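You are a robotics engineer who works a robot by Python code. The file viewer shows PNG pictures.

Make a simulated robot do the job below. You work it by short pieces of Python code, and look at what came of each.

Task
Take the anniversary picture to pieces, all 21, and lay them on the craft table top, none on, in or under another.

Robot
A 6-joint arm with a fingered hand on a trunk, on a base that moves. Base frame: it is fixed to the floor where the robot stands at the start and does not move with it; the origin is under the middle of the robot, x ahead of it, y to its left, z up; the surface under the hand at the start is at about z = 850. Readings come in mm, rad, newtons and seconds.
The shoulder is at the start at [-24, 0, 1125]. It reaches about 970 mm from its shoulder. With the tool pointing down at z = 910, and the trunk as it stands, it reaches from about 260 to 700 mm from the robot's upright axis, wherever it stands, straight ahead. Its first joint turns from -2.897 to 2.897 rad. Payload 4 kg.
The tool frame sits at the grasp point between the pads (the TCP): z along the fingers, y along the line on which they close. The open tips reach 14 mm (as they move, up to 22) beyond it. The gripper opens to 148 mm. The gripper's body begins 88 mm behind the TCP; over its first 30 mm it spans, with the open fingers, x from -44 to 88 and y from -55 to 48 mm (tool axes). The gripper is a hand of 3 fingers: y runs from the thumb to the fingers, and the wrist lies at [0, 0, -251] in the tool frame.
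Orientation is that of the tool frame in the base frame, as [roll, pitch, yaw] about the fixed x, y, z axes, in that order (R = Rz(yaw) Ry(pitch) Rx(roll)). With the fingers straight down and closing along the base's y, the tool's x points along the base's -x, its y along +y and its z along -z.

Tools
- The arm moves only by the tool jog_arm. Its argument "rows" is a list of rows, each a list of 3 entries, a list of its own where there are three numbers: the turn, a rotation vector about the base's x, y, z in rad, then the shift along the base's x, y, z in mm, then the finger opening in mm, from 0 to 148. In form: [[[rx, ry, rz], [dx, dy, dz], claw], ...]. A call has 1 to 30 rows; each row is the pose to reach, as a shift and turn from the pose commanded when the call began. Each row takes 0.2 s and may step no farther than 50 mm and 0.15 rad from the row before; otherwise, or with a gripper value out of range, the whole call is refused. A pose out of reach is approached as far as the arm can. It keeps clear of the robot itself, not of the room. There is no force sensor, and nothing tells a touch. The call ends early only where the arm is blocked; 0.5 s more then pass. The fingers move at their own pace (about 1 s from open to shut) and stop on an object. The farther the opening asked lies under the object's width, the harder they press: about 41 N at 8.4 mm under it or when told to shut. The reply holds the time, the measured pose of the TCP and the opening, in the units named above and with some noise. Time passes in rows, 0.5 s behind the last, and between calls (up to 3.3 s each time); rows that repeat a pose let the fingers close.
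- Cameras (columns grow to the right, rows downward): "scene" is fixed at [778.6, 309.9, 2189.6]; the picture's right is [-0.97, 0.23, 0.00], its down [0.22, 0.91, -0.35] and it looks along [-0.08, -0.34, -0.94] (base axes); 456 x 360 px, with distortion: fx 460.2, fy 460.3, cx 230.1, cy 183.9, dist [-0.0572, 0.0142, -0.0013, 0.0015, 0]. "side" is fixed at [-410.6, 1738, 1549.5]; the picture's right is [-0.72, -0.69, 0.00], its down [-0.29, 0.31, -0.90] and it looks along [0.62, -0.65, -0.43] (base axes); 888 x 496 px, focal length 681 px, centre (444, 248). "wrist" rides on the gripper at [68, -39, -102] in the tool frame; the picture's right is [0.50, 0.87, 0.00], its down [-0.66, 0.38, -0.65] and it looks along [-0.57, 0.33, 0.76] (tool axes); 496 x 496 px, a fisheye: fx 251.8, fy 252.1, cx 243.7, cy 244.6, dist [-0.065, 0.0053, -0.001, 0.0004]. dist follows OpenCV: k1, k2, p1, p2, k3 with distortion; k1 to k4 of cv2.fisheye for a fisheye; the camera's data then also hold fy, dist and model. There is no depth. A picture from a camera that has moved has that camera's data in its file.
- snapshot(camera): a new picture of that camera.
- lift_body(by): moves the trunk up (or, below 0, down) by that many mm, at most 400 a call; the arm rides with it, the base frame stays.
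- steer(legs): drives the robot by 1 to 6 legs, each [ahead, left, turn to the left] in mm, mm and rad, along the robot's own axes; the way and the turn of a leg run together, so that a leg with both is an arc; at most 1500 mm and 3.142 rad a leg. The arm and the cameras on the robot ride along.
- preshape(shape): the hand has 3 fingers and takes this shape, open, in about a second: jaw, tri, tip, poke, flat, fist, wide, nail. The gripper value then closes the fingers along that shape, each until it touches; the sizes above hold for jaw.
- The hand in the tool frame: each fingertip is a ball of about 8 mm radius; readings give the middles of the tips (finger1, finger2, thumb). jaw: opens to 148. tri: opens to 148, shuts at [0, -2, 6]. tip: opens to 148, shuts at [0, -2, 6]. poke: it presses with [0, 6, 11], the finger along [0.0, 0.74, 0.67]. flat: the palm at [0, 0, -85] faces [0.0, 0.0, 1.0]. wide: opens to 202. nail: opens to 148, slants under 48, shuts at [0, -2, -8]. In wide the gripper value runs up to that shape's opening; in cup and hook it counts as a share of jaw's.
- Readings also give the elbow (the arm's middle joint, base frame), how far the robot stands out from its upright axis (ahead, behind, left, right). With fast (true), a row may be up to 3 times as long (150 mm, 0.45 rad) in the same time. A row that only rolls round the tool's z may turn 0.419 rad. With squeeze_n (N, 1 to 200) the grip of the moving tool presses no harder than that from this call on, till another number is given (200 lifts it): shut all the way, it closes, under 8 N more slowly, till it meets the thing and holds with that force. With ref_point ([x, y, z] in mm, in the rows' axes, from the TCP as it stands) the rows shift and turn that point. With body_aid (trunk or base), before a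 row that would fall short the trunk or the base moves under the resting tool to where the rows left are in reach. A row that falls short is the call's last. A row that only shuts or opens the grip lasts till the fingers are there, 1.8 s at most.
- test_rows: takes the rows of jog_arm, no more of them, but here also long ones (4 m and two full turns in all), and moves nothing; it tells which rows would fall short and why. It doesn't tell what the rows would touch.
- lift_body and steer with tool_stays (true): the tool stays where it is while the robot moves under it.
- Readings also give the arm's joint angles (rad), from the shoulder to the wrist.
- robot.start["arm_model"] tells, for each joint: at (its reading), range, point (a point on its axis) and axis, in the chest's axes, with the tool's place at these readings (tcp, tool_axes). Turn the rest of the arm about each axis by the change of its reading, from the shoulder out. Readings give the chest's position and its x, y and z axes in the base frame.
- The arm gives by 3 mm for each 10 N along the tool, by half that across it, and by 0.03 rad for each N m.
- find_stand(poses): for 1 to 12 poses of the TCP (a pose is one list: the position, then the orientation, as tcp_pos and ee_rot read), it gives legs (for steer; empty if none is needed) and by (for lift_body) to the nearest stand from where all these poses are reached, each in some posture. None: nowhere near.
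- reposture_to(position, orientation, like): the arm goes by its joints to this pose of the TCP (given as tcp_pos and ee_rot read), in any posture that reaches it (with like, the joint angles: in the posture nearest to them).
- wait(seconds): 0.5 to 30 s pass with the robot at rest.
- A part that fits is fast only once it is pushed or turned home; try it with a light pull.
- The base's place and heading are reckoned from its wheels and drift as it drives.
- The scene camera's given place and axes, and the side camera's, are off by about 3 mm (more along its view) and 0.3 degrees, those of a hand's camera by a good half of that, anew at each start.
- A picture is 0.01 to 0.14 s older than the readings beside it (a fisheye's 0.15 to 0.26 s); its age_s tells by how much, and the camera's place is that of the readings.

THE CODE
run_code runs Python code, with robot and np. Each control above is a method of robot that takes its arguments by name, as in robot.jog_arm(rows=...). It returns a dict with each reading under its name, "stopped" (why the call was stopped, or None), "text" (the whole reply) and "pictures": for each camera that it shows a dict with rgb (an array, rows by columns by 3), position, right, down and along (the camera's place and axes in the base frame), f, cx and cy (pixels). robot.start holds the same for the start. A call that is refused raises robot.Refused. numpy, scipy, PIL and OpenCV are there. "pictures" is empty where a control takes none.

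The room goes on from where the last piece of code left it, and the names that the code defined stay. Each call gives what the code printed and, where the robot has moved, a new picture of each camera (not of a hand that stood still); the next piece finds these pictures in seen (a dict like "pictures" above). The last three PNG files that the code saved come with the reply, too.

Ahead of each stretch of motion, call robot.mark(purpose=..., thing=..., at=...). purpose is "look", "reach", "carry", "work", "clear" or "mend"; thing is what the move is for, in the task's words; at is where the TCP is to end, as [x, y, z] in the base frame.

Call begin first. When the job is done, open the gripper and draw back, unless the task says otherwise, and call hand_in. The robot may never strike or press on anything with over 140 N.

Request:
begin()

```text
The code runs in /workdir/runs/start0.
clock: 0.0
tcp_pos: [407.7, -289.3, 1092.7]
ee_rot: [-3.142, 0.0, -3.141]
finger_gap: 147.9
shape: jaw
fingertips: [[70.8, 40.7, 6.9], [-70.5, 40.8, 6.3], [-0.2, -82.3, 6.0]]
joint angles: [0.627, 0.314, 0.0, 1.571, 0.086, 1.15, -2.229]
elbow: [141.8, -88.1, 1452.3]
trunk travel left (down, up): [-275.0, 42.0]
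robot x, y, heading: [1.2, 0.7, -0.0]
stands out: [490.0, 278.0, 347.0, 380.0]
chest position: [-54.7, 1.7, 1128.5]
chest axes: [[0.9912, 0.0, -0.1322], [0.0, 1.0, 0.0], [0.1322, 0.0, 0.9912]]
at 0 s; pictures: scene, wrist, side
```

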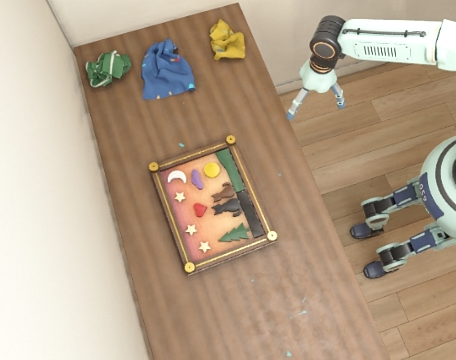

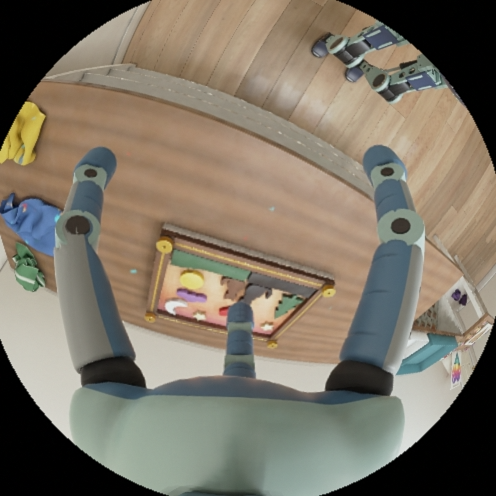

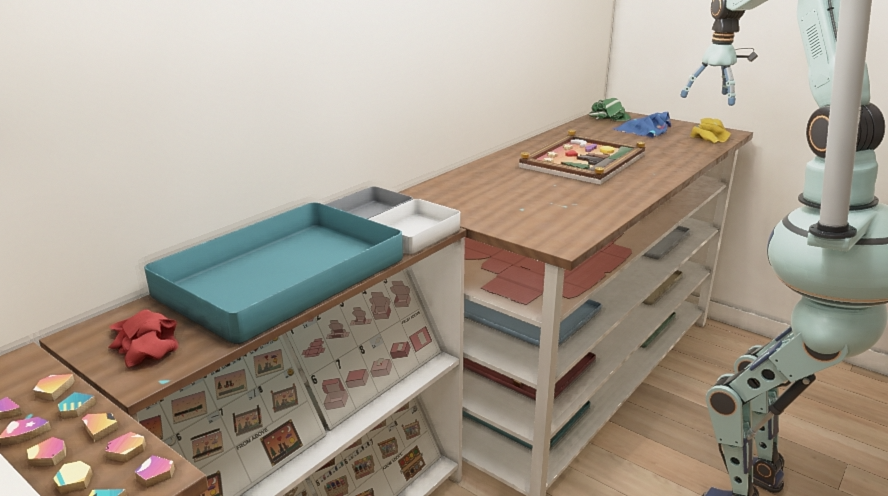

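```python
import cv2, numpy as np
from PIL import Image
print(robot.start.keys())
for k,v in robot.start.items():
    if k!='pictures': print(k, v)
P=robot.start['pictures']
for k,v in P.items():
    print(k,{a:(b if a!='rgb' else b.shape) for a,b in v.items()})
def crop(p,x0,y0,x1,y1,s,name):
    im=p['rgb'] if isinstance(p,dict) else p
    c=im[y0:y1,x0:x1]
    c=cv2.resize(c,None,fx=s,fy=s,interpolation=cv2.INTER_CUBIC)
    Image.fromarray(c).save(name)
crop(P['scene'],135,120,295,290,6,'a.png')
crop(P['wrist'],130,210,350,360,5,'b.png')
crop(P['side'],505,115,665,195,7,'c.png')
```

```text
dict_keys(['stopped', 'text', 'clock', 'tcp_pos', 'ee_rot', 'finger_gap', 'shape', 'fingertips', 'joint angles', 'elbow', 'trunk travel left (down, up)', 'robot x, y, heading', 'stands out', 'chest position', 'chest axes', 'pictures', 'arm_model'])
stopped None
text clock: 0.0
tcp_pos: [407.7, -289.3, 1092.7]
ee_rot: [-3.142, 0.0, -3.141]
finger_gap: 147.9
shape: jaw
fingertips: [[70.8, 40.7, 6.9], [-70.5, 40.8, 6.3], [-0.2, -82.3, 6.0]]
joint angles: [0.627, 0.314, 0.0, 1.571, 0.086, 1.15, -2.229]
elbow: [141.8, -88.1, 1452.3]
trunk travel left (down, up): [-275.0, 42.0]
robot x, y, heading: [1.2, 0.7, -0.0]
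stands out: [490.0, 278.0, 347.0, 380.0]
chest position: [-54.7, 1.7, 1128.5]
chest axes: [[0.9912, 0.0, -0.1322], [0.0, 1.0, 0.0], [0.1322, 0.0, 0.9912]]
clock 0.0
tcp_pos [407.7, -289.3, 1092.7]
ee_rot [-3.142, 0.0, -3.141]
finger_gap 147.9
shape jaw
fingertips [[70.8, 40.7, 6.9], [-70.5, 40.8, 6.3], [-0.2, -82.3, 6.0]]
joint angles [0.627, 0.314, 0.0, 1.571, 0.086, 1.15, -2.229]
elbow [141.8, -88.1, 1452.3]
trunk travel left (down, up) [-275.0, 42.0]
robot x, y, heading [1.2, 0.7, -0.0]
stands out [490.0, 278.0, 347.0, 380.0]
chest position [-54.7, 1.7, 1128.5]
chest axes [[0.9912, 0.0, -0.1322], [0.0, 1.0, 0.0], [0.1322, 0.0, 0.9912]]
arm_model {'at': [0.62675, 0.31451, 0.0, 1.5708, 0.08517, 1.14982, -2.22826], 'range': [[-2.86234, 2.86234], [-1.46608, 2.05949], [0.0, 0.0], [0.03491, 2.56563], [-2.86234, 2.86234], [-2.00713, 2.00713], [-3.00197, 3.00197]], 'point': [[30.0, 0.0, -167.5], [30.0, 0.0, 0.0], [58.1, -20.4, 106.8], [153.1, -89.1, 344.3], [247.8, -157.7, 346.2], [428.8, -288.8, 273.5], [438.1, -288.8, 204.2]], 'axis': [[0.0, 0.0, -1.0], [0.5866, 0.8099, 0.0], [0.0, 0.0, 0.0], [0.5866, 0.8099, 0.0], [0.7702, -0.5578, -0.3093], [0.6057, 0.7915, 0.0809], [0.1325, 0.0, -0.9912]], 'slides': [False, False, False, False, False, False, False], 'tcp': [462.0, -288.8, 25.1], 'tool_axes': [[-0.9912, -0.0001, -0.1325], [-0.0001, 1.0, 0.0], [0.1325, 0.0, -0.9912]]}
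scene {'position': array([ 778.6,  309.9, 2189.6]), 'right': array([-0.9723,  0.2336,  0.    ]), 'down': array([ 0.2188,  0.9107, -0.3503]), 'along': array([-0.0818, -0.3406, -0.9366]), 'f': 460.2, 'cx': 230.1, 'cy': 183.9, 'fy': 460.3, 'dist': array([-0.0572,  0.0142, -0.0013,  0.0015,  0.    ]), 'model': 'radial', 'age_s': 0.029, 'rgb': (360, 456, 3)}
wrist {'position': array([ 338.7, -327.7, 1196.3]), 'right': array([-4.996e-01,  8.663e-01,  2.000e-04]), 'down': array([0.6557, 0.378 , 0.6536]), 'along': array([ 0.5661,  0.3266, -0.7569]), 'f': 251.8, 'cx': 243.7, 'cy': 244.6, 'fy': 252.1, 'dist': array([-0.065 ,  0.0053, -0.001 ,  0.0004]), 'model': 'fisheye', 'age_s': 0.208, 'rgb': (496, 496, 3)}
side {'position': array([-410.6, 1738. , 1549.5]), 'right': array([-0.7243, -0.6895,  0.    ]), 'down': array([-0.2948,  0.3096, -0.904 ]), 'along': array([ 0.6233, -0.6548, -0.4275]), 'f': 681.4, 'cx': 444.0, 'cy': 248.0, 'age_s': 0.022, 'rgb': (496, 888, 3)}
at 0 s; pictures: a.png, b.png, c.png
```

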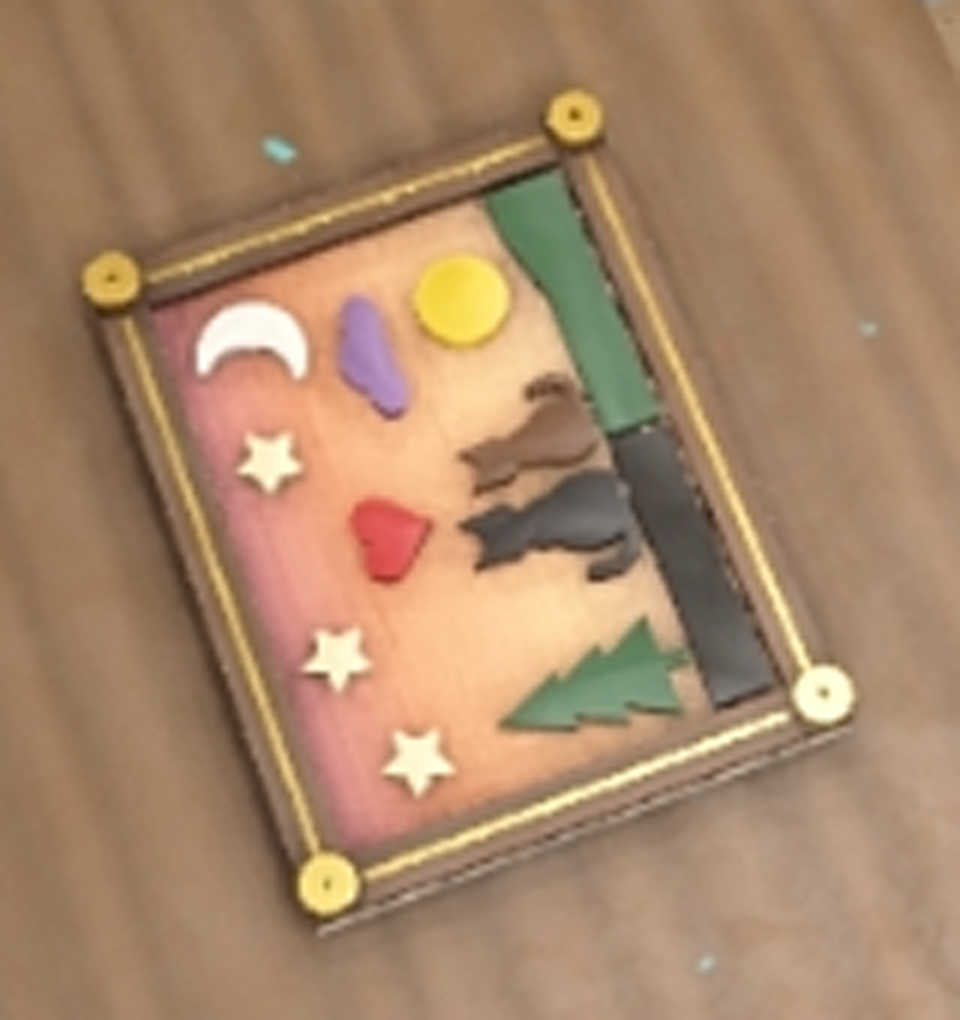

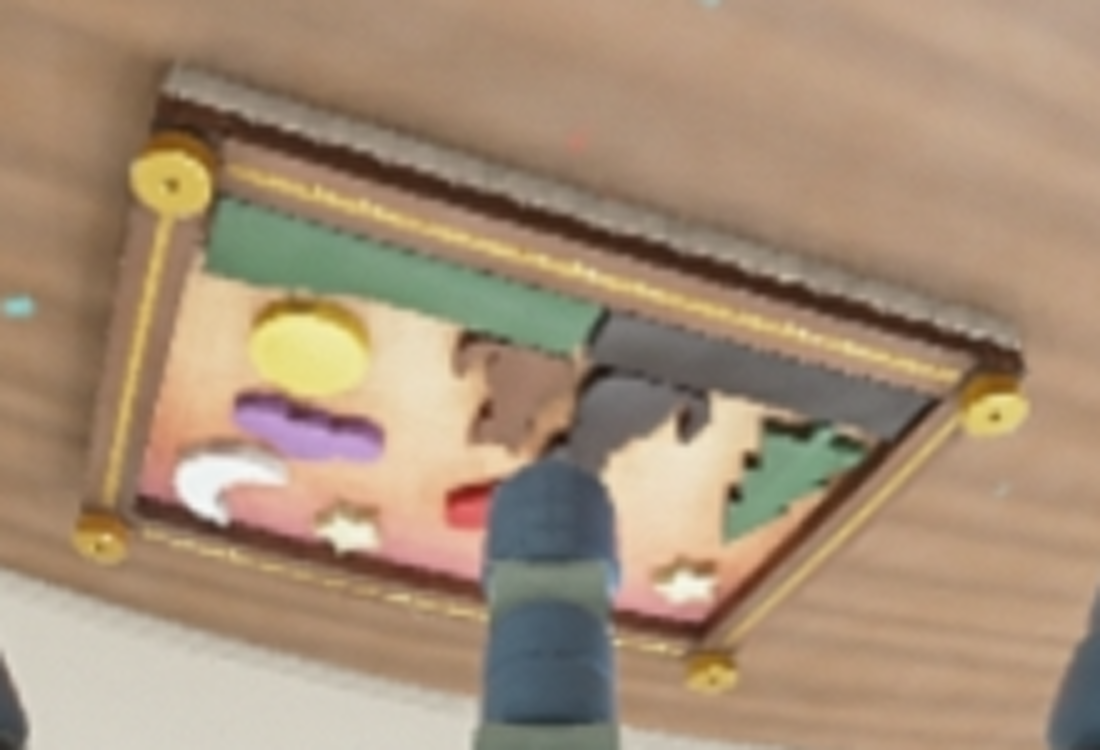

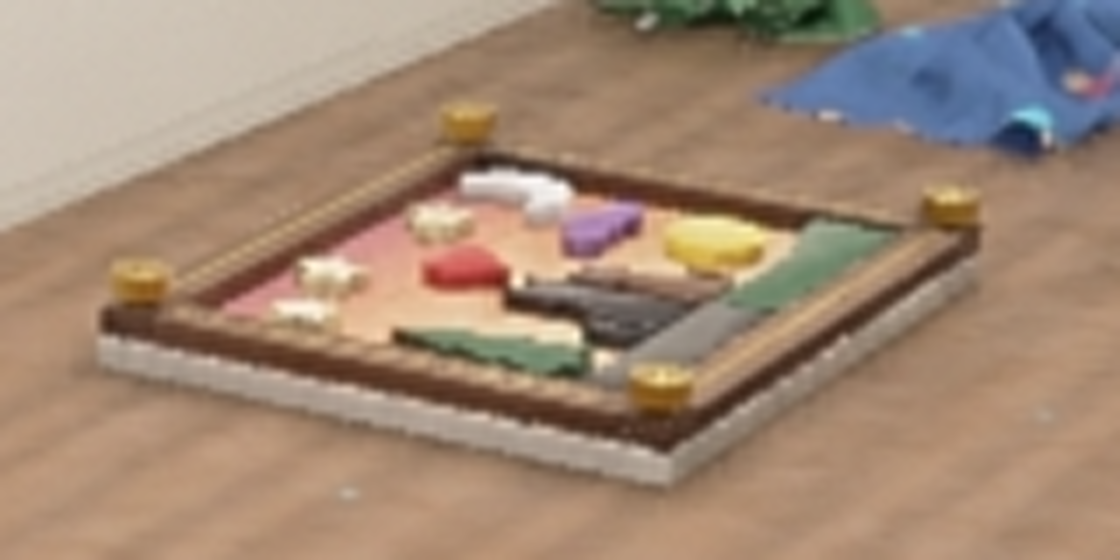

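```python
def snap(cam,n=1):
    ims=[]
    for i in range(n):
        r=robot.snapshot(camera=cam)
        p=r['pictures'][cam]
        ims.append(p['rgb'].astype(np.float32))
    p=dict(p); p['rgb']=np.clip(np.mean(ims,0)+.5,0,255).astype(np.uint8); p['rgbf']=np.mean(ims,0)
    return p
S0=snap('scene',8); D0=snap('side',8); W0=snap('wrist',8)
crop(D0,130,270,460,496,4,'a.png')
crop(D0,505,115,665,195,8,'c.png')
crop(S0,0,0,456,360,3,'b.png')
print(robot.snapshot(camera='scene')['text'])
```

```text
taken
at 0 s; pictures: a.png, c.png, b.png
```

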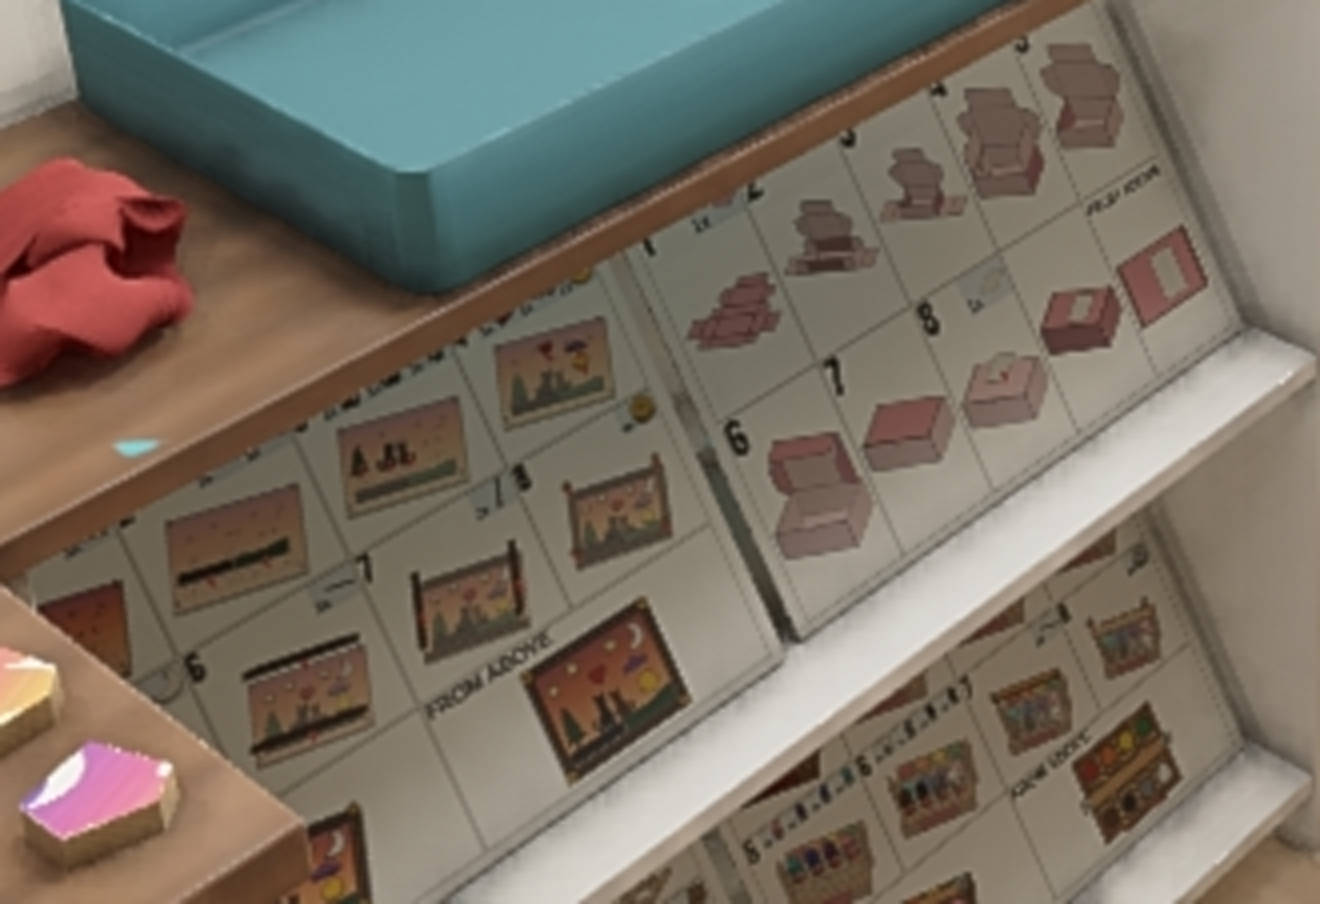

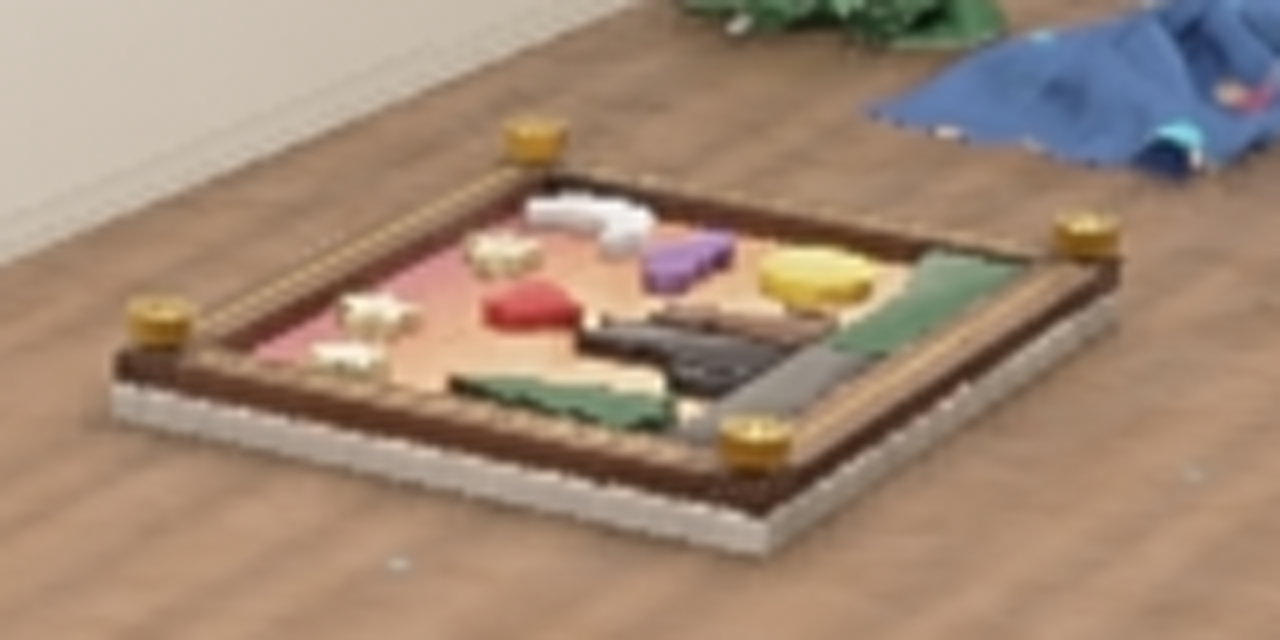

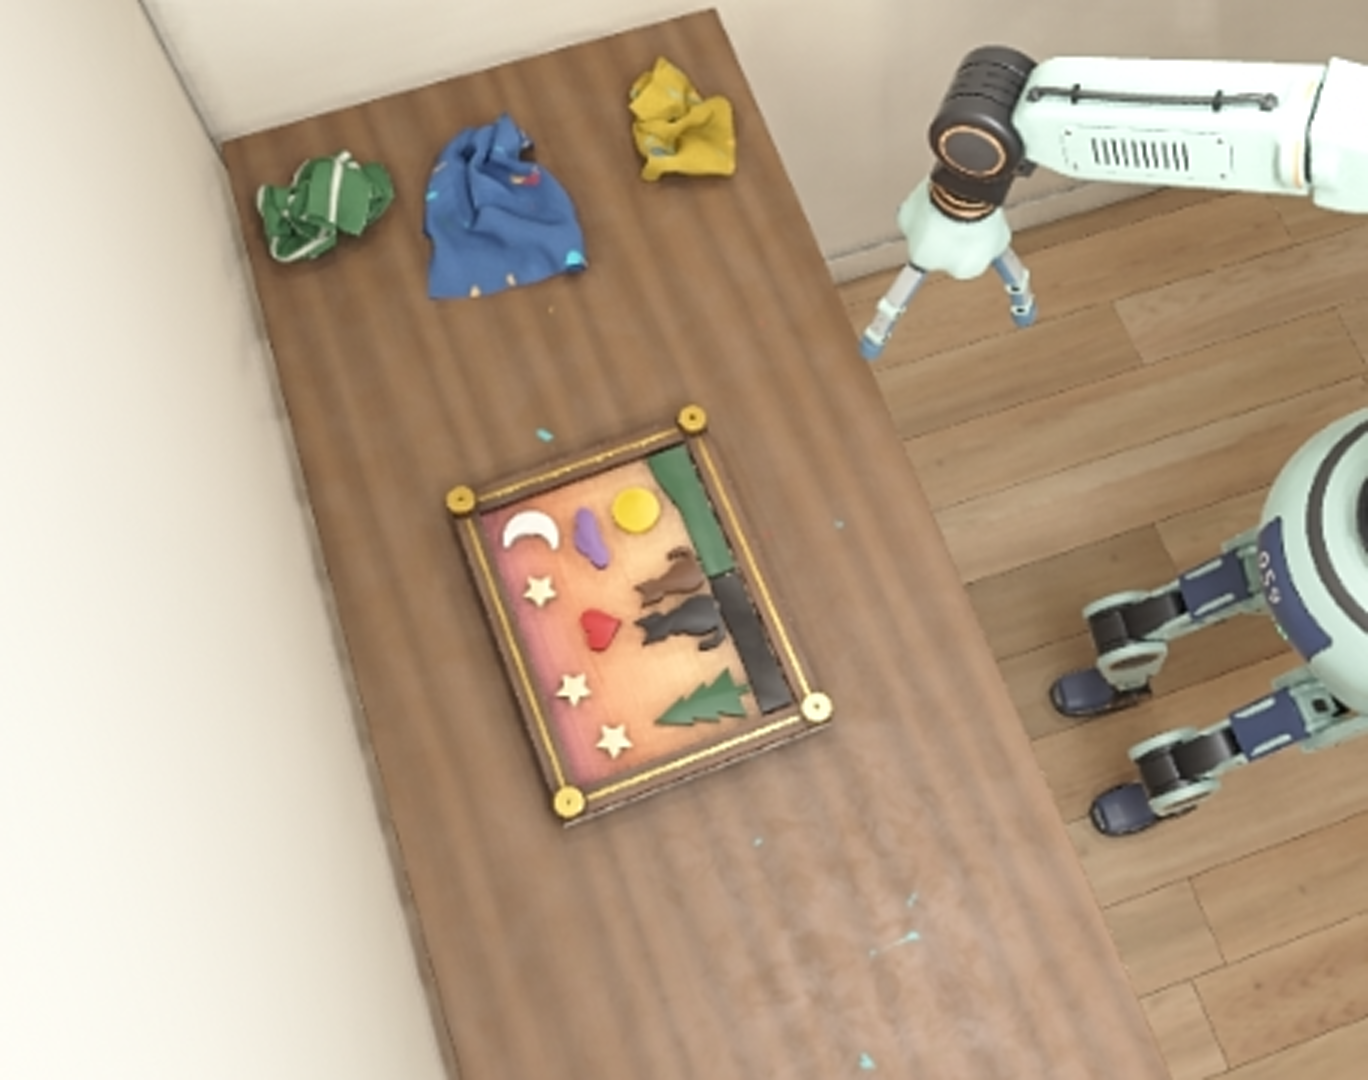

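```python
from scipy.spatial.transform import Rotation as Rot
def camR(p): return np.array([p['right'],p['down'],p['along']],float)
def Kd(p):
    K=np.array([[p['f'],0,p['cx']],[0,p.get('fy',p['f']),p['cy']],[0,0,1.]])
    return K
def proj(p,X):
    X=np.atleast_2d(np.array(X,float))
    R=camR(p); c=(X-p['position'])@R.T
    m=p.get('model'); K=Kd(p)
    if m=='fisheye':
        r=np.hypot(c[:,0],c[:,1]); th=np.arctan2(r,c[:,2]); d=p['dist']
        td=th*(1+d[0]*th**2+d[1]*th**4+d[2]*th**6+d[3]*th**8)
        s=td/np.maximum(r,1e-9); x=c[:,0]*s; y=c[:,1]*s
    else:
        x=c[:,0]/c[:,2]; y=c[:,1]/c[:,2]
        if m=='radial':
            k1,k2,p1,p2,k3=p['dist']; r2=x*x+y*y; g=1+k1*r2+k2*r2**2+k3*r2**3
            x,y=x*g+2*p1*x*y+p2*(r2+2*x*x), y*g+p1*(r2+2*y*y)+2*p2*x*y
    return np.c_[K[0,0]*x+K[0,2],K[1,1]*y+K[1,2]]
def rays(p,uv):
    uv=np.atleast_2d(np.array(uv,float)); K=Kd(p); m=p.get('model')
    x=(uv[:,0]-K[0,2])/K[0,0]; y=(uv[:,1]-K[1,2])/K[1,1]
    if m=='fisheye':
        td=np.hypot(x,y); th=td.copy(); d=p['dist']
        for i in range(20):
            f=th*(1+d[0]*th**2+d[1]*th**4+d[2]*th**6+d[3]*th**8)-td
            fp=1+3*d[0]*th**2+5*d[1]*th**4+7*d[2]*th**6+9*d[3]*th**8
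            th=th-f/fp
        s=np.sin(th)/np.maximum(td,1e-9); c=np.c_[x*s,y*s,np.cos(th)]
    else:
        if m=='radial':
            u=cv2.undistortPoints(uv.reshape(-1,1,2),K,np.array(p['dist'])).reshape(-1,2); x,y=u[:,0],u[:,1]
        c=np.c_[x,y,np.ones_like(x)]
    d=c@np.linalg.inv(camR(p)).T
    return d/np.linalg.norm(d,axis=1,keepdims=True)
def onz(p,uv,z):
    d=rays(p,uv); t=(z-p['position'][2])/d[:,2]
    return p['position']+d*t[:,None]
def tri(obs):
    A=np.zeros((3,3)); b=np.zeros(3)
    for p,uv in obs:
        d=rays(p,uv)[0]; M=np.eye(3)-np.outer(d,d); A+=M; b+=M@p['position']
    X=np.linalg.solve(A,b)
    return X,[np.round(proj(p,X)[0]-uv,1) for p,uv in obs]
def un(u,v,x0,y0,s): return ((u+.5)/s-.5+x0,(v+.5)/s-.5+y0)
sc={'NR':(574,115),'FR':(111,277),'FL':(327,884),'NL':(823,692)}
wr={'NR':(172,185),'FR':(100,543),'FL':(712,677),'NL':(995,413)}
sd={'NR':(1087,221),'FR':(536,125),'FL':(160,306),'NL':(755,428)}
for k in sc:
    a=(S0,un(*sc[k],135,120,6)); b=(W0,un(*wr[k],130,210,5)); c=(D0,un(*sd[k],505,115,8))
    print(k,tri([a,b,c]),tri([a,b])[0].round(1),tri([a,c])[0].round(1))
def ortho(p,x0,x1,y0,y1,z,s=3,name=None,grid=20):
    # picture up = +x, picture left = +y
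    H=int((x1-x0)*s); W=int((y1-y0)*s)
    xs=x1-(np.arange(H)+.5)/s; ys=y1-(np.arange(W)+.5)/s
    Y,X=np.meshgrid(ys,xs)
    uv=proj(p,np.c_[X.ravel(),Y.ravel(),np.full(X.size,z)]).astype(np.float32)
    im=cv2.remap(p['rgb'],uv[:,0].reshape(H,W),uv[:,1].reshape(H,W),cv2.INTER_CUBIC)
    if grid:
        im=im.copy()
        for x in np.arange(np.ceil(x0/grid)*grid,x1,grid):
            r=int((x1-x)*s); cv2.line(im,(0,r),(8,r),(0,0,255),1); cv2.putText(im,str(int(x)),(10,r+4),0,0.4,(0,0,255),1)
            for y in np.arange(np.ceil(y0/grid)*grid,y1,grid):
                c=int((y1-y)*s); cv2.drawMarker(im,(c,r),(0,255,255),cv2.MARKER_CROSS,5,1)
        for y in np.arange(np.ceil(y0/grid)*grid,y1,grid):
            c=int((y1-y)*s); cv2.line(im,(c,0),(c,8),(0,0,255),1); cv2.putText(im,str(int(y)),(c-14,20),0,0.4,(0,0,255),1)
    if name: Image.fromarray(im).save(name)
    return im
crop(D0,130,330,320,496,7,'a.png')
ortho(S0,300,1150,-850,650,850,0.9,'b.png',100);
```

```text
NR (array([ 631.7932333 , -307.82323149,  897.40188281]), [array([-0.6, -0.5]), array([1.2, 0.6]), array([0.5, 0.3])]) [ 630.9 -308.4  896.4] [ 631.1 -304.2  899.6]
FR (array([ 881.9560327 , -274.96187292,  895.64188857]), [array([-0.6, -0.5]), array([0.6, 0.8]), array([0.5, 0.7])]) [ 881.2 -275.7  893.5] [ 880.8 -270.9  899.2]
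FL (array([838.90205192,  52.60555293, 895.15617896]), [array([-1. , -0.7]), array([1. , 0.9]), array([0.5, 1.1])]) [838.5  52.5 891.6] [836.9  56.7 900.1]
NL (array([587.9393365 ,  18.56062904, 896.14585122]), [array([-1. , -0.4]), array([1.1, 0.6]), array([0.4, 0.6])]) [587.2  18.5 894.1] [586.8  21.6 899.2]
at 0 s; pictures: a.png, b.png
```

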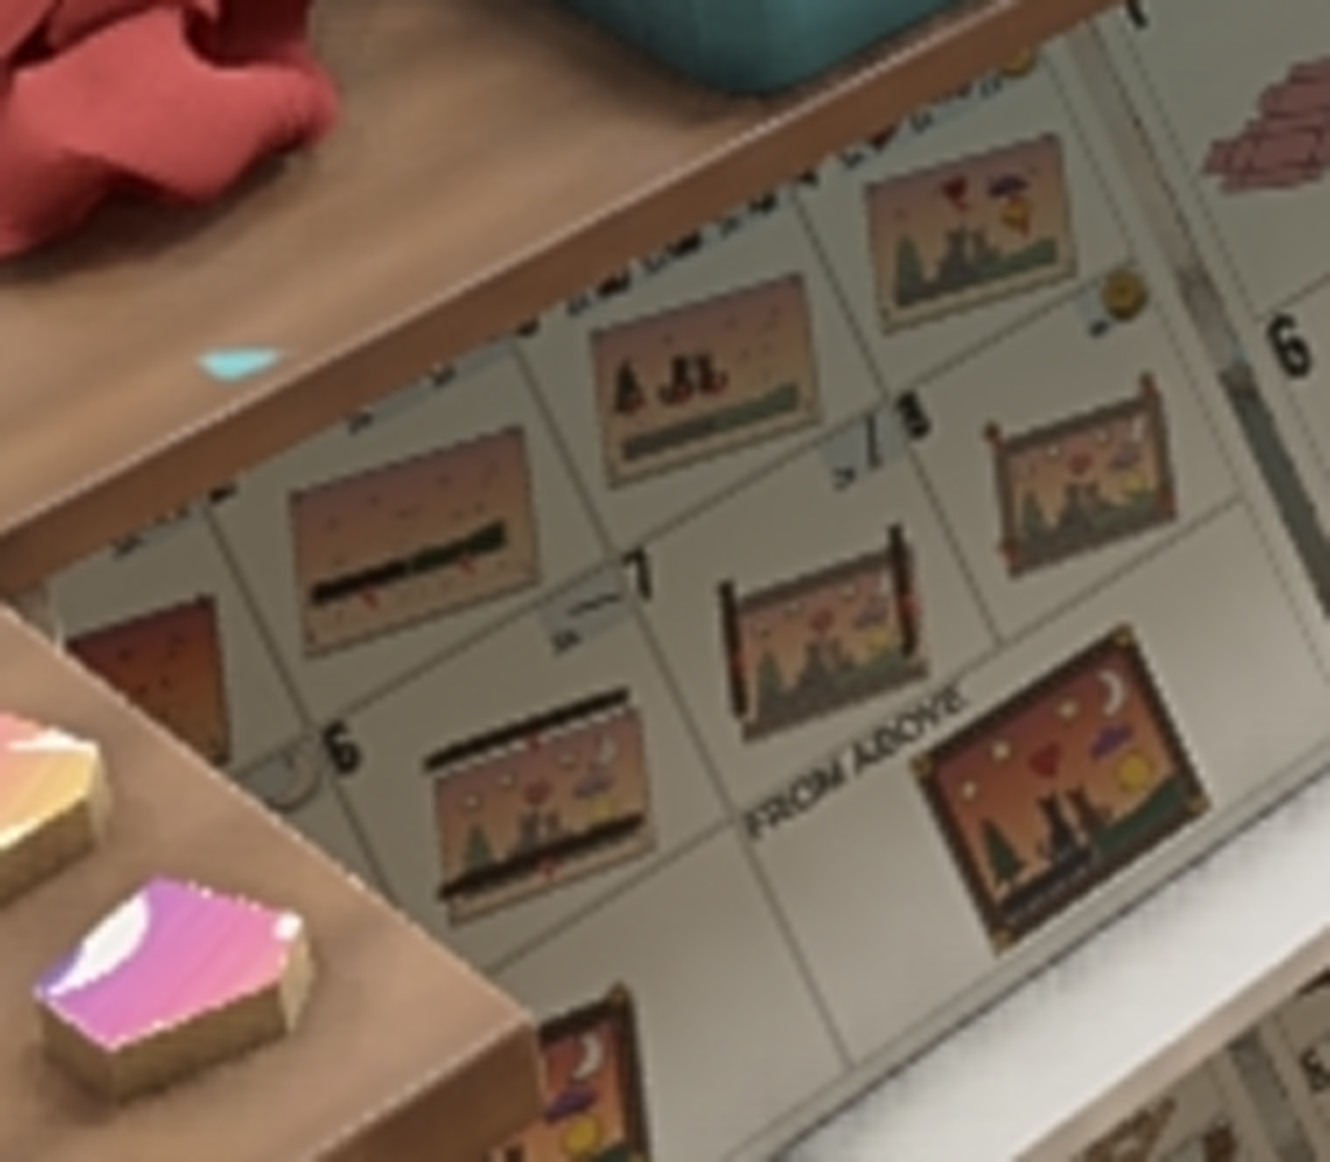

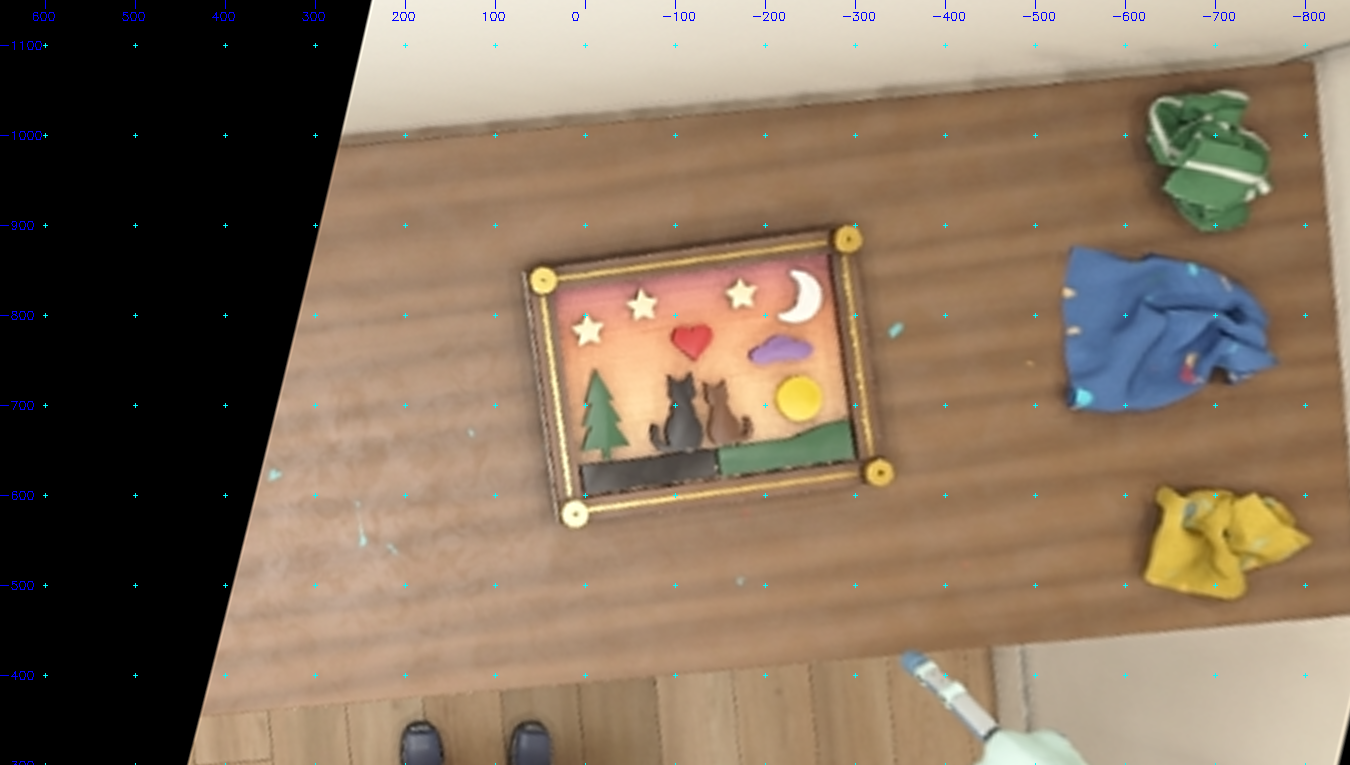

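```python
crop(D0,440,80,888,496,3,'a.png')
crop(S0,330,120,456,300,6,'b.png')
import math
def dn(yaw): return [math.pi,0,yaw]
ps=[[882,-275,890],[839,53,890],[632,-308,890],[588,19,890],[882,-275,950],[839,53,950]]
print(robot.find_stand(poses=[p+dn(math.pi) for p in ps])['text'])
print(robot.find_stand(poses=[p+dn(math.pi) for p in ps+[[500,-400,860],[500,250,860],[750,300,860]]])['text'])
for p in ps[:2]:
    d=np.array(p)-np.array(robot.start['tcp_pos'])
    print(robot.test_rows(rows=[[[0,0,0],list(d),60]])['text'])
```

```text
legs: None
by: None
legs: None
by: None
would fall short: row 1 (row 1: the arm is stretched; short by 271.0 mm and 0.0 rad; no clear posture reaches the last pose from here; it does with the base 300.0 mm ahead and 0.0 to the left; with body_aid the robot looks for a place from which the rows are in reach)
fingertips at the last pose, as now bent (base frame): [[810.0, -234.0, 884.0], [952.0, -234.0, 884.0], [881.0, -357.0, 884.0]]
would fall short: row 1 (row 1: the arm is stretched; short by 199.0 mm and 0.0 rad; no clear posture reaches the last pose from here; it does with the base 200.0 mm ahead and 0.0 to the left; with body_aid the robot looks for a place from which the rows are in reach)
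fingertips at the last pose, as now bent (base frame): [[767.0, 94.0, 884.0], [909.0, 94.0, 884.0], [838.0, -29.0, 884.0]]
at 0 s; pictures: scene, wrist, side, a.png, b.png
```

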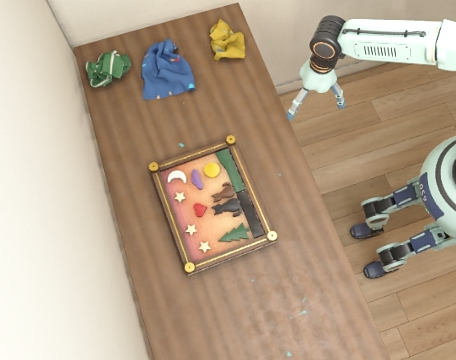

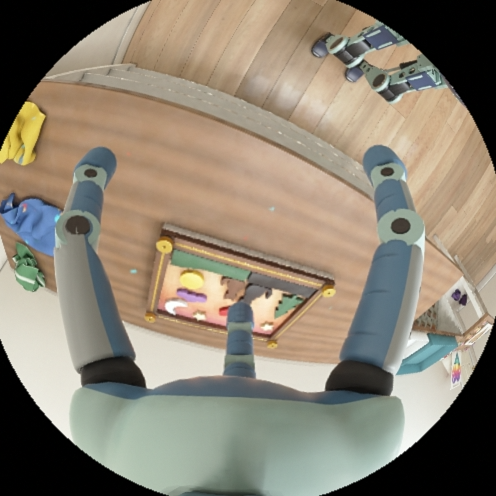

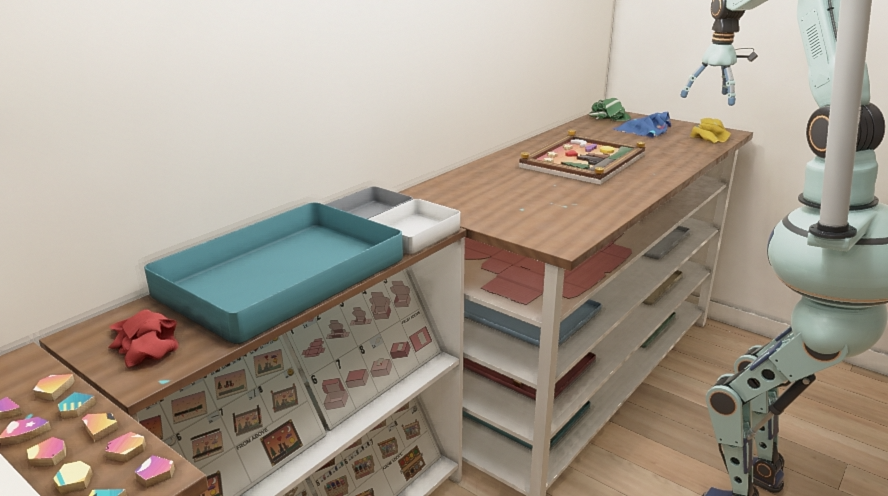

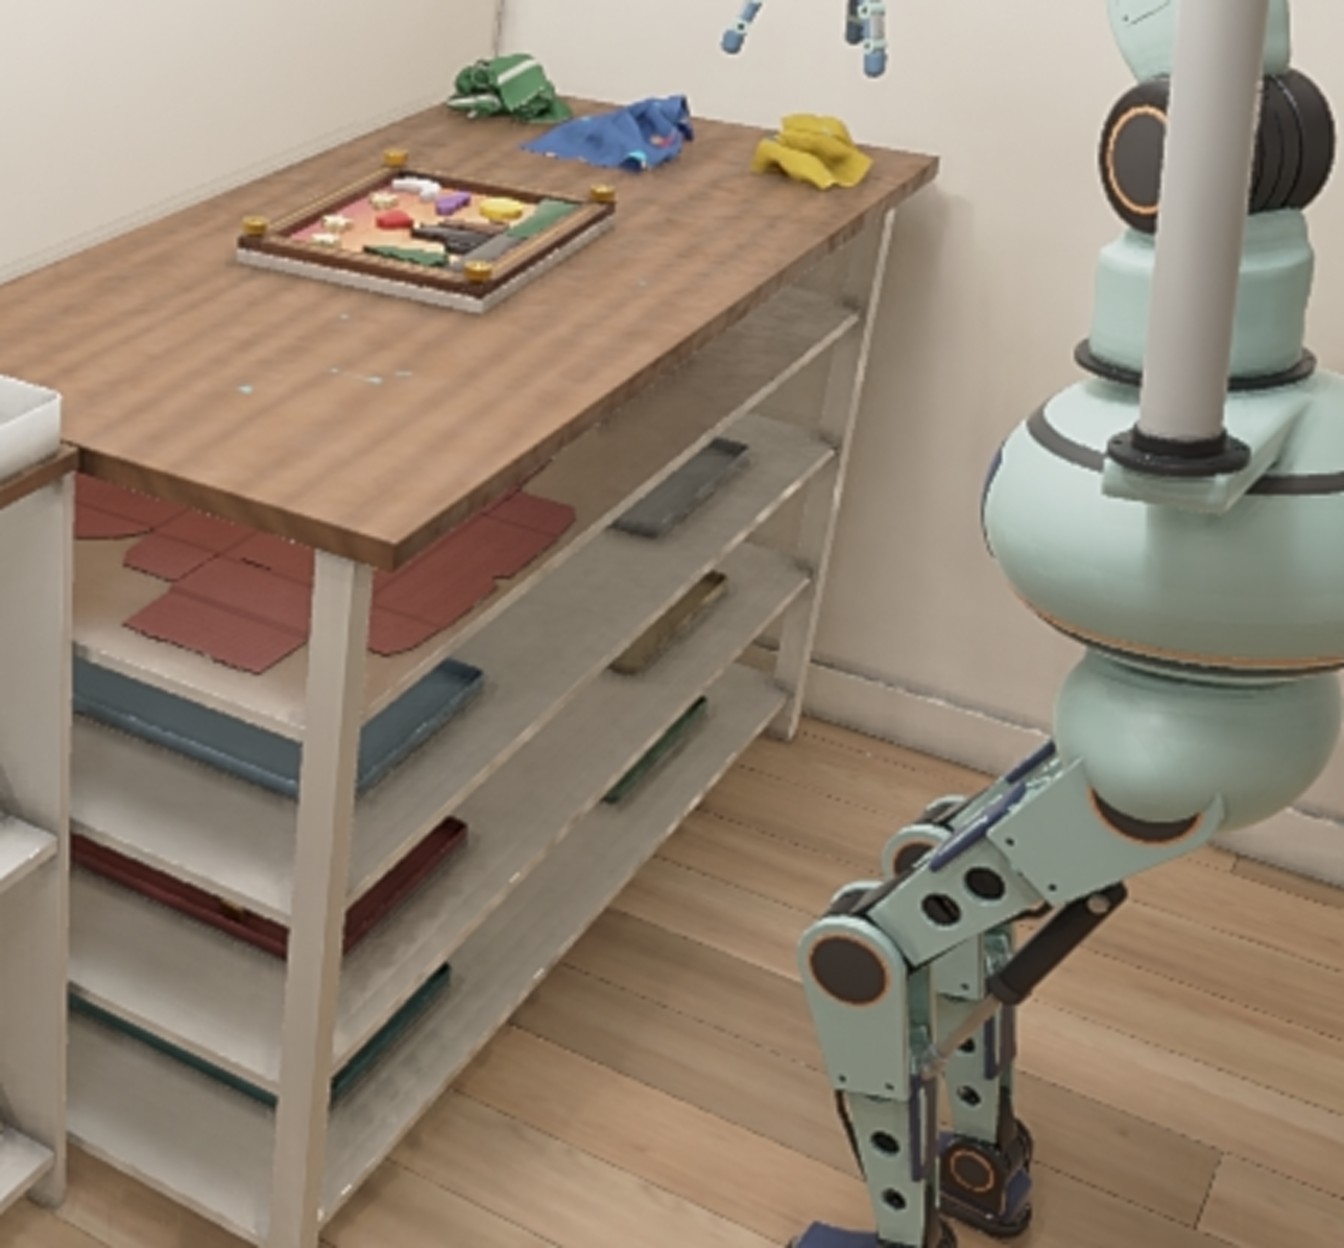

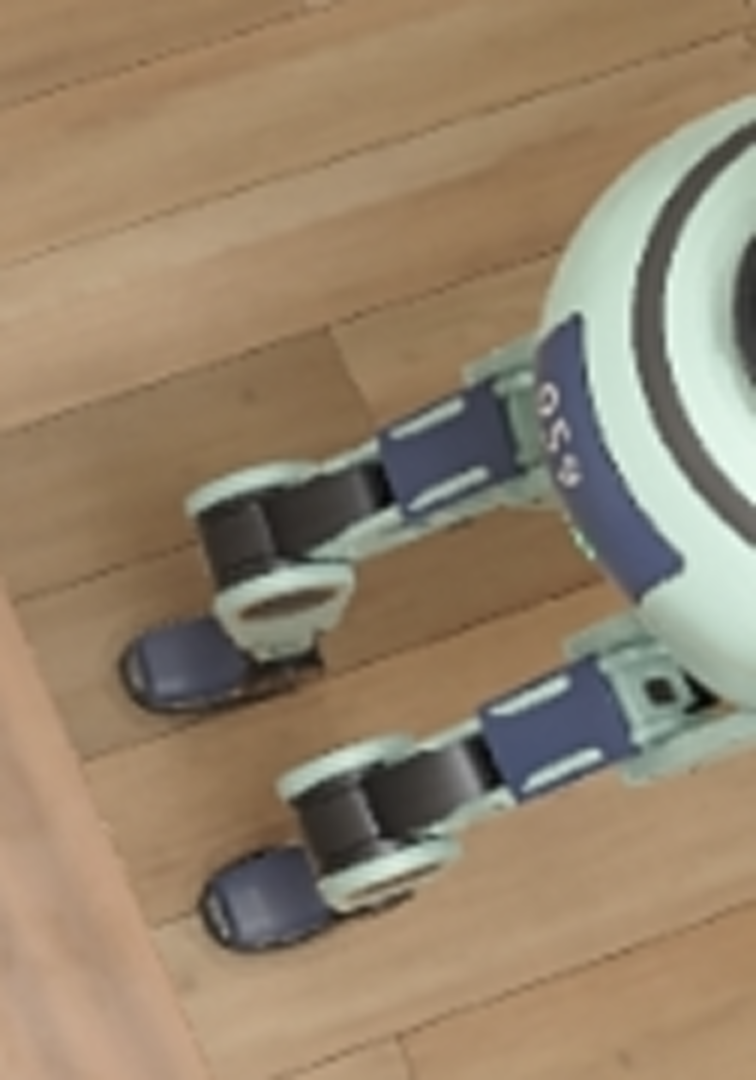

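```python
print('lknee',tri([(D0,un(848,963,440,80,3)),(S0,un(385,885,330,120,6))]))
print('rknee',tri([(D0,un(912,862,440,80,3)),(S0,un(290,600,330,120,6))]))
print('toes',onz(S0,[un(120,670,330,120,6),un(200,905,330,120,6)],20))
print('tab NR',tri([(D0,un(938,157,440,80,3)),(S0,un(716,8,0,0,3))]))
print('specks',tri([(D0,un(246,389,440,80,3)),(S0,un(866,1061,0,0,3))]),tri([(D0,un(345,316,440,80,3)),(S0,un(758,842,0,0,3))]),tri([(D0,un(643,283,440,80,3)),(S0,un(839,524,0,0,3))]))
print('tab NL',onz(D0,[un(396,543,440,80,3),un(80,445,440,80,3)],853))
for p in ps[:2]+[[730,-130,880]]:
    print(p,robot.find_stand(poses=[p+dn(math.pi)])['text'])
AM=robot.start['arm_model']
JI=[0,1,3,4,5,6]
def fk_chest(q):
    Rm=np.eye(3); t=np.zeros(3)
    for i in JI:
        a=np.array(AM['axis'][i]); a=a/np.linalg.norm(a); pt=np.array(AM['point'][i])
        Ri=Rot.from_rotvec(a*(q[i]-AM['at'][i])).as_matrix(); ti=pt-Ri@pt
        t=Rm@ti+t; Rm=Rm@Ri
    return Rm@np.array(AM['tcp'])+t, Rm@np.array(AM['tool_axes']).T
def fk(q,cp,ca):
    p,Rm=fk_chest(q); C=np.array(ca).T
    return np.array(cp)+C@p, C@Rm
st=robot.start
print(fk(st['joint angles'],st['chest position'],st['chest axes']))
```

```text
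lknee (array([ 73.03926585, 144.74912699, 389.27946532]), [array([-1.3,  0.2]), array([ 0.6, -0.6])])
rknee (array([ 82.5599528 , -46.3710916 , 399.32589175]), [array([ 2.7, -0.6]), array([-1.3,  1.4])])
toes [[  81.59959602 -104.04706525   20.        ]
 [  80.67818781   92.68244451   20.        ]]
tab NR (array([ 468.41747968, -858.25080542,  853.8335772 ]), [array([ 0.5, -0.2]), array([-0.3,  0.4])])
specks (array([622.96231372, 344.89043823, 851.78404863]), [array([ 0.2, -0. ]), array([-0.1,  0.2])]) (array([668.78775716, 127.37015407, 853.00539268]), [array([-0.1,  0. ]), array([ 0., -0.])]) (array([ 504.82859047, -171.43890219,  851.73334803]), [array([ 0.1, -0. ]), array([-0.1,  0.1])])
tab NL [[345.19371789 518.08132878 853.        ]
 [645.89874353 545.60704622 853.        ]]
[882, -275, 890] legs: None
by: None
[839, 53, 890] legs: None
by: None
[730, -130, 880] legs: [[150.0, -75.0, 0.0]]
by: 0.0
(array([ 406.52518601, -286.9852077 , 1092.51020064]), array([[-9.99993573e-01, -2.76739887e-04,  8.69164293e-04],
       [-2.77188239e-04,  9.99999837e-01,  4.96094187e-04],
       [-8.69301877e-04,  5.09083605e-04, -9.99993483e-01]]))
at 0 s; pictures: scene, wrist, side
```

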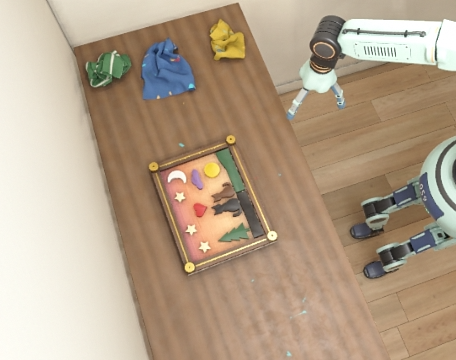

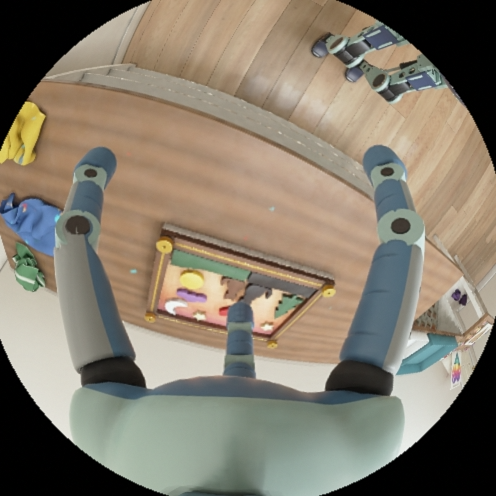

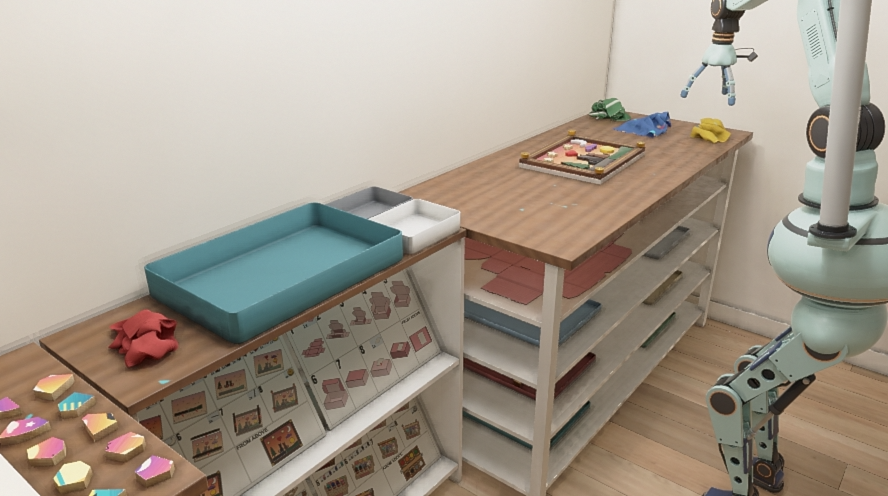

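```python
for z in (750,800,850):
    print(z,onz(S0,[un(535,370,330,120,6),un(560,520,330,120,6),un(640,620,330,120,6),un(600,200,330,120,6)],z).round())
# side silhouette ray, distance from a vertical axis
d=rays(D0,[un(982,510,440,80,3)])[0]; p0=D0['position']
for y in (250,150,100,50,0): t=(y-p0[1])/d[1]; print((p0+t*d).round())
# shelves: far right leg foot
print('leg foot',onz(D0,[un(795,738,440,80,3)],0))
from scipy.optimize import least_squares
def Rdown(yaw): return Rot.from_euler('xyz',[np.pi,0,yaw]).as_matrix()
def ik(pos,Rm,cp,ca,q0):
    lo=np.array([AM['range'][i][0] for i in JI]); hi=np.array([AM['range'][i][1] for i in JI])
    def f(x):
        q=np.zeros(7); q[JI]=x; p,R_=fk(q,cp,ca)
        return np.r_[p-pos,300*Rot.from_matrix(R_@Rm.T).as_rotvec()]
    r=least_squares(f,np.clip(np.array(q0)[JI],lo+1e-3,hi-1e-3),bounds=(lo,hi))
    q=np.zeros(7); q[JI]=r.x
    return q,np.linalg.norm(r.fun)
def chest_at(bx,by,h):
    Rz=Rot.from_euler('z',h).as_matrix()
    return Rz@(np.array(st['chest position'])-[1.2,.7,0])+[bx,by,0], (Rz@np.array(st['chest axes']).T).T
for B in [(215,-150,0.089),(235,-150,0.089)]:
    cp,ca=chest_at(*B); print(B)
    for p in [[882,-275,890],[882,-275,960],[839,53,890],[839,53,960],[588,19,890],[535,-150,865],[500,-150,865],[750,300,865],[500,400,865],[500,-480,865],[820,-440,865]]:
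        q,e=ik(np.array(p,float),Rdown(np.pi),cp,ca,st['joint angles']); print(p,q.round(2),round(e,1))
```

```text
750 [[  32.  -74.  750.]
 [  52.   12.  750.]
 [  30.   77.  750.]
 [ -44. -163.  750.]]
800 [[  58.  -61.  800.]
 [  77.   23.  800.]
 [  56.   85.  800.]
 [ -16. -147.  800.]]
850 [[  84.  -47.  850.]
 [ 102.   33.  850.]
 [  82.   93.  850.]
 [  13. -130.  850.]]
[ 13. 250. 898.]
[ 42. 150. 854.]
[ 56. 100. 832.]
[ 70.  50. 810.]
[ 84.   0. 788.]
leg foot [[ 502.50779015 -841.64770525    0.        ]]
(215, -150, 0.089)
[882, -275, 890] [ 0.27  1.09  0.    0.68  0.04  1.24 -1.76] 0.0
[882, -275, 960] [ 0.27  1.03  0.    0.61  0.04  1.37 -1.76] 0.0
[839, 53, 890] [-0.22  0.99  0.    0.9  -0.03  1.13 -1.25] 0.0
[839, 53, 960] [-0.22  0.91  0.    0.85 -0.03  1.25 -1.25] 0.0
[588, 19, 890] [-0.32  0.43  0.    2.07 -0.08  0.52 -1.09] 0.0
[535, -150, 865] [ 0.09  0.36  0.    2.36  0.04  0.29 -1.6 ] 0.0
[500, -150, 865] [ 0.09  0.32  0.    2.47  0.05  0.22 -1.62] 0.0
[750, 300, 865] [-0.59  1.27  0.    0.42 -0.08  1.34 -0.88] 0.0
[500, 400, 865] [-0.97  0.92  0.    1.22 -0.14  0.92 -0.43] 0.0
[500, -480, 865] [ 0.9   0.56  0.    2.    0.22  0.51 -2.57] 0.0
[820, -440, 865] [ 0.52  1.09  0.    0.79  0.07  1.15 -2.03] 0.0
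(235, -150, 0.089)
[882, -275, 890] [ 0.27  1.    0.    0.87  0.04  1.14 -1.77] 0.0
[882, -275, 960] [ 0.28  0.92  0.    0.83  0.04  1.27 -1.77] 0.0
[839, 53, 890] [-0.23  0.92  0.    1.04 -0.03  1.05 -1.24] 0.0
[839, 53, 960] [-0.23  0.83  0.    1.   -0.03  1.18 -1.24] 0.0
[588, 19, 890] [-0.34  0.4   0.    2.13 -0.09  0.49 -1.06] 0.0
[535, -150, 865] [ 0.09  0.34  0.    2.42  0.05  0.25 -1.61] 0.0
[500, -150, 865] [ 0.08  0.3   0.    2.53  0.06  0.18 -1.63] 0.0
[750, 300, 865] [-0.61  1.15  0.    0.67 -0.08  1.21 -0.85] 0.0
[500, 400, 865] [-1.    0.9   0.    1.28 -0.14  0.89 -0.4 ] 0.0
[500, -480, 865] [ 0.94  0.54  0.    2.05  0.23  0.48 -2.62] 0.0
[820, -440, 865] [ 0.53  1.02  0.    0.94  0.08  1.07 -2.05] 0.0
at 0 s; pictures: none, as the robot has not moved
```

```python
robot.mark(purpose='reach',thing='anniversary picture',at=[637,-429,1092])
r=robot.steer(legs=[[230,-140,0]])
print(r['text'])
```

```text
clock: 6.2
tcp_pos: [593.5, -398.7, 1093.9]
ee_rot: [-3.141, 0.001, -3.138]
finger_gap: 147.9
shape: jaw
fingertips: [[70.8, 40.7, 6.9], [-70.5, 40.8, 6.3], [-0.2, -82.3, 6.0]]
joint angles: [0.627, 0.314, 0.0, 1.571, 0.086, 1.15, -2.229]
elbow: [330.0, -199.9, 1447.8]
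trunk travel left (down, up): [-275.0, 42.0]
robot x, y, heading: [186.6, -110.8, 0.001]
stands out: [490.0, 278.0, 347.0, 380.0]
chest position: [132.0, -111.4, 1129.6]
chest axes: [[0.9912, 0.0026, -0.1322], [-0.0026, 1.0, 0.0], [0.1322, 0.0003, 0.9912]]
stopped in leg 1: the robot was blocked (the scanner: something stands in the base's way); the commanded pose is now the measured one
at 6 s; pictures: scene, wrist, side
```

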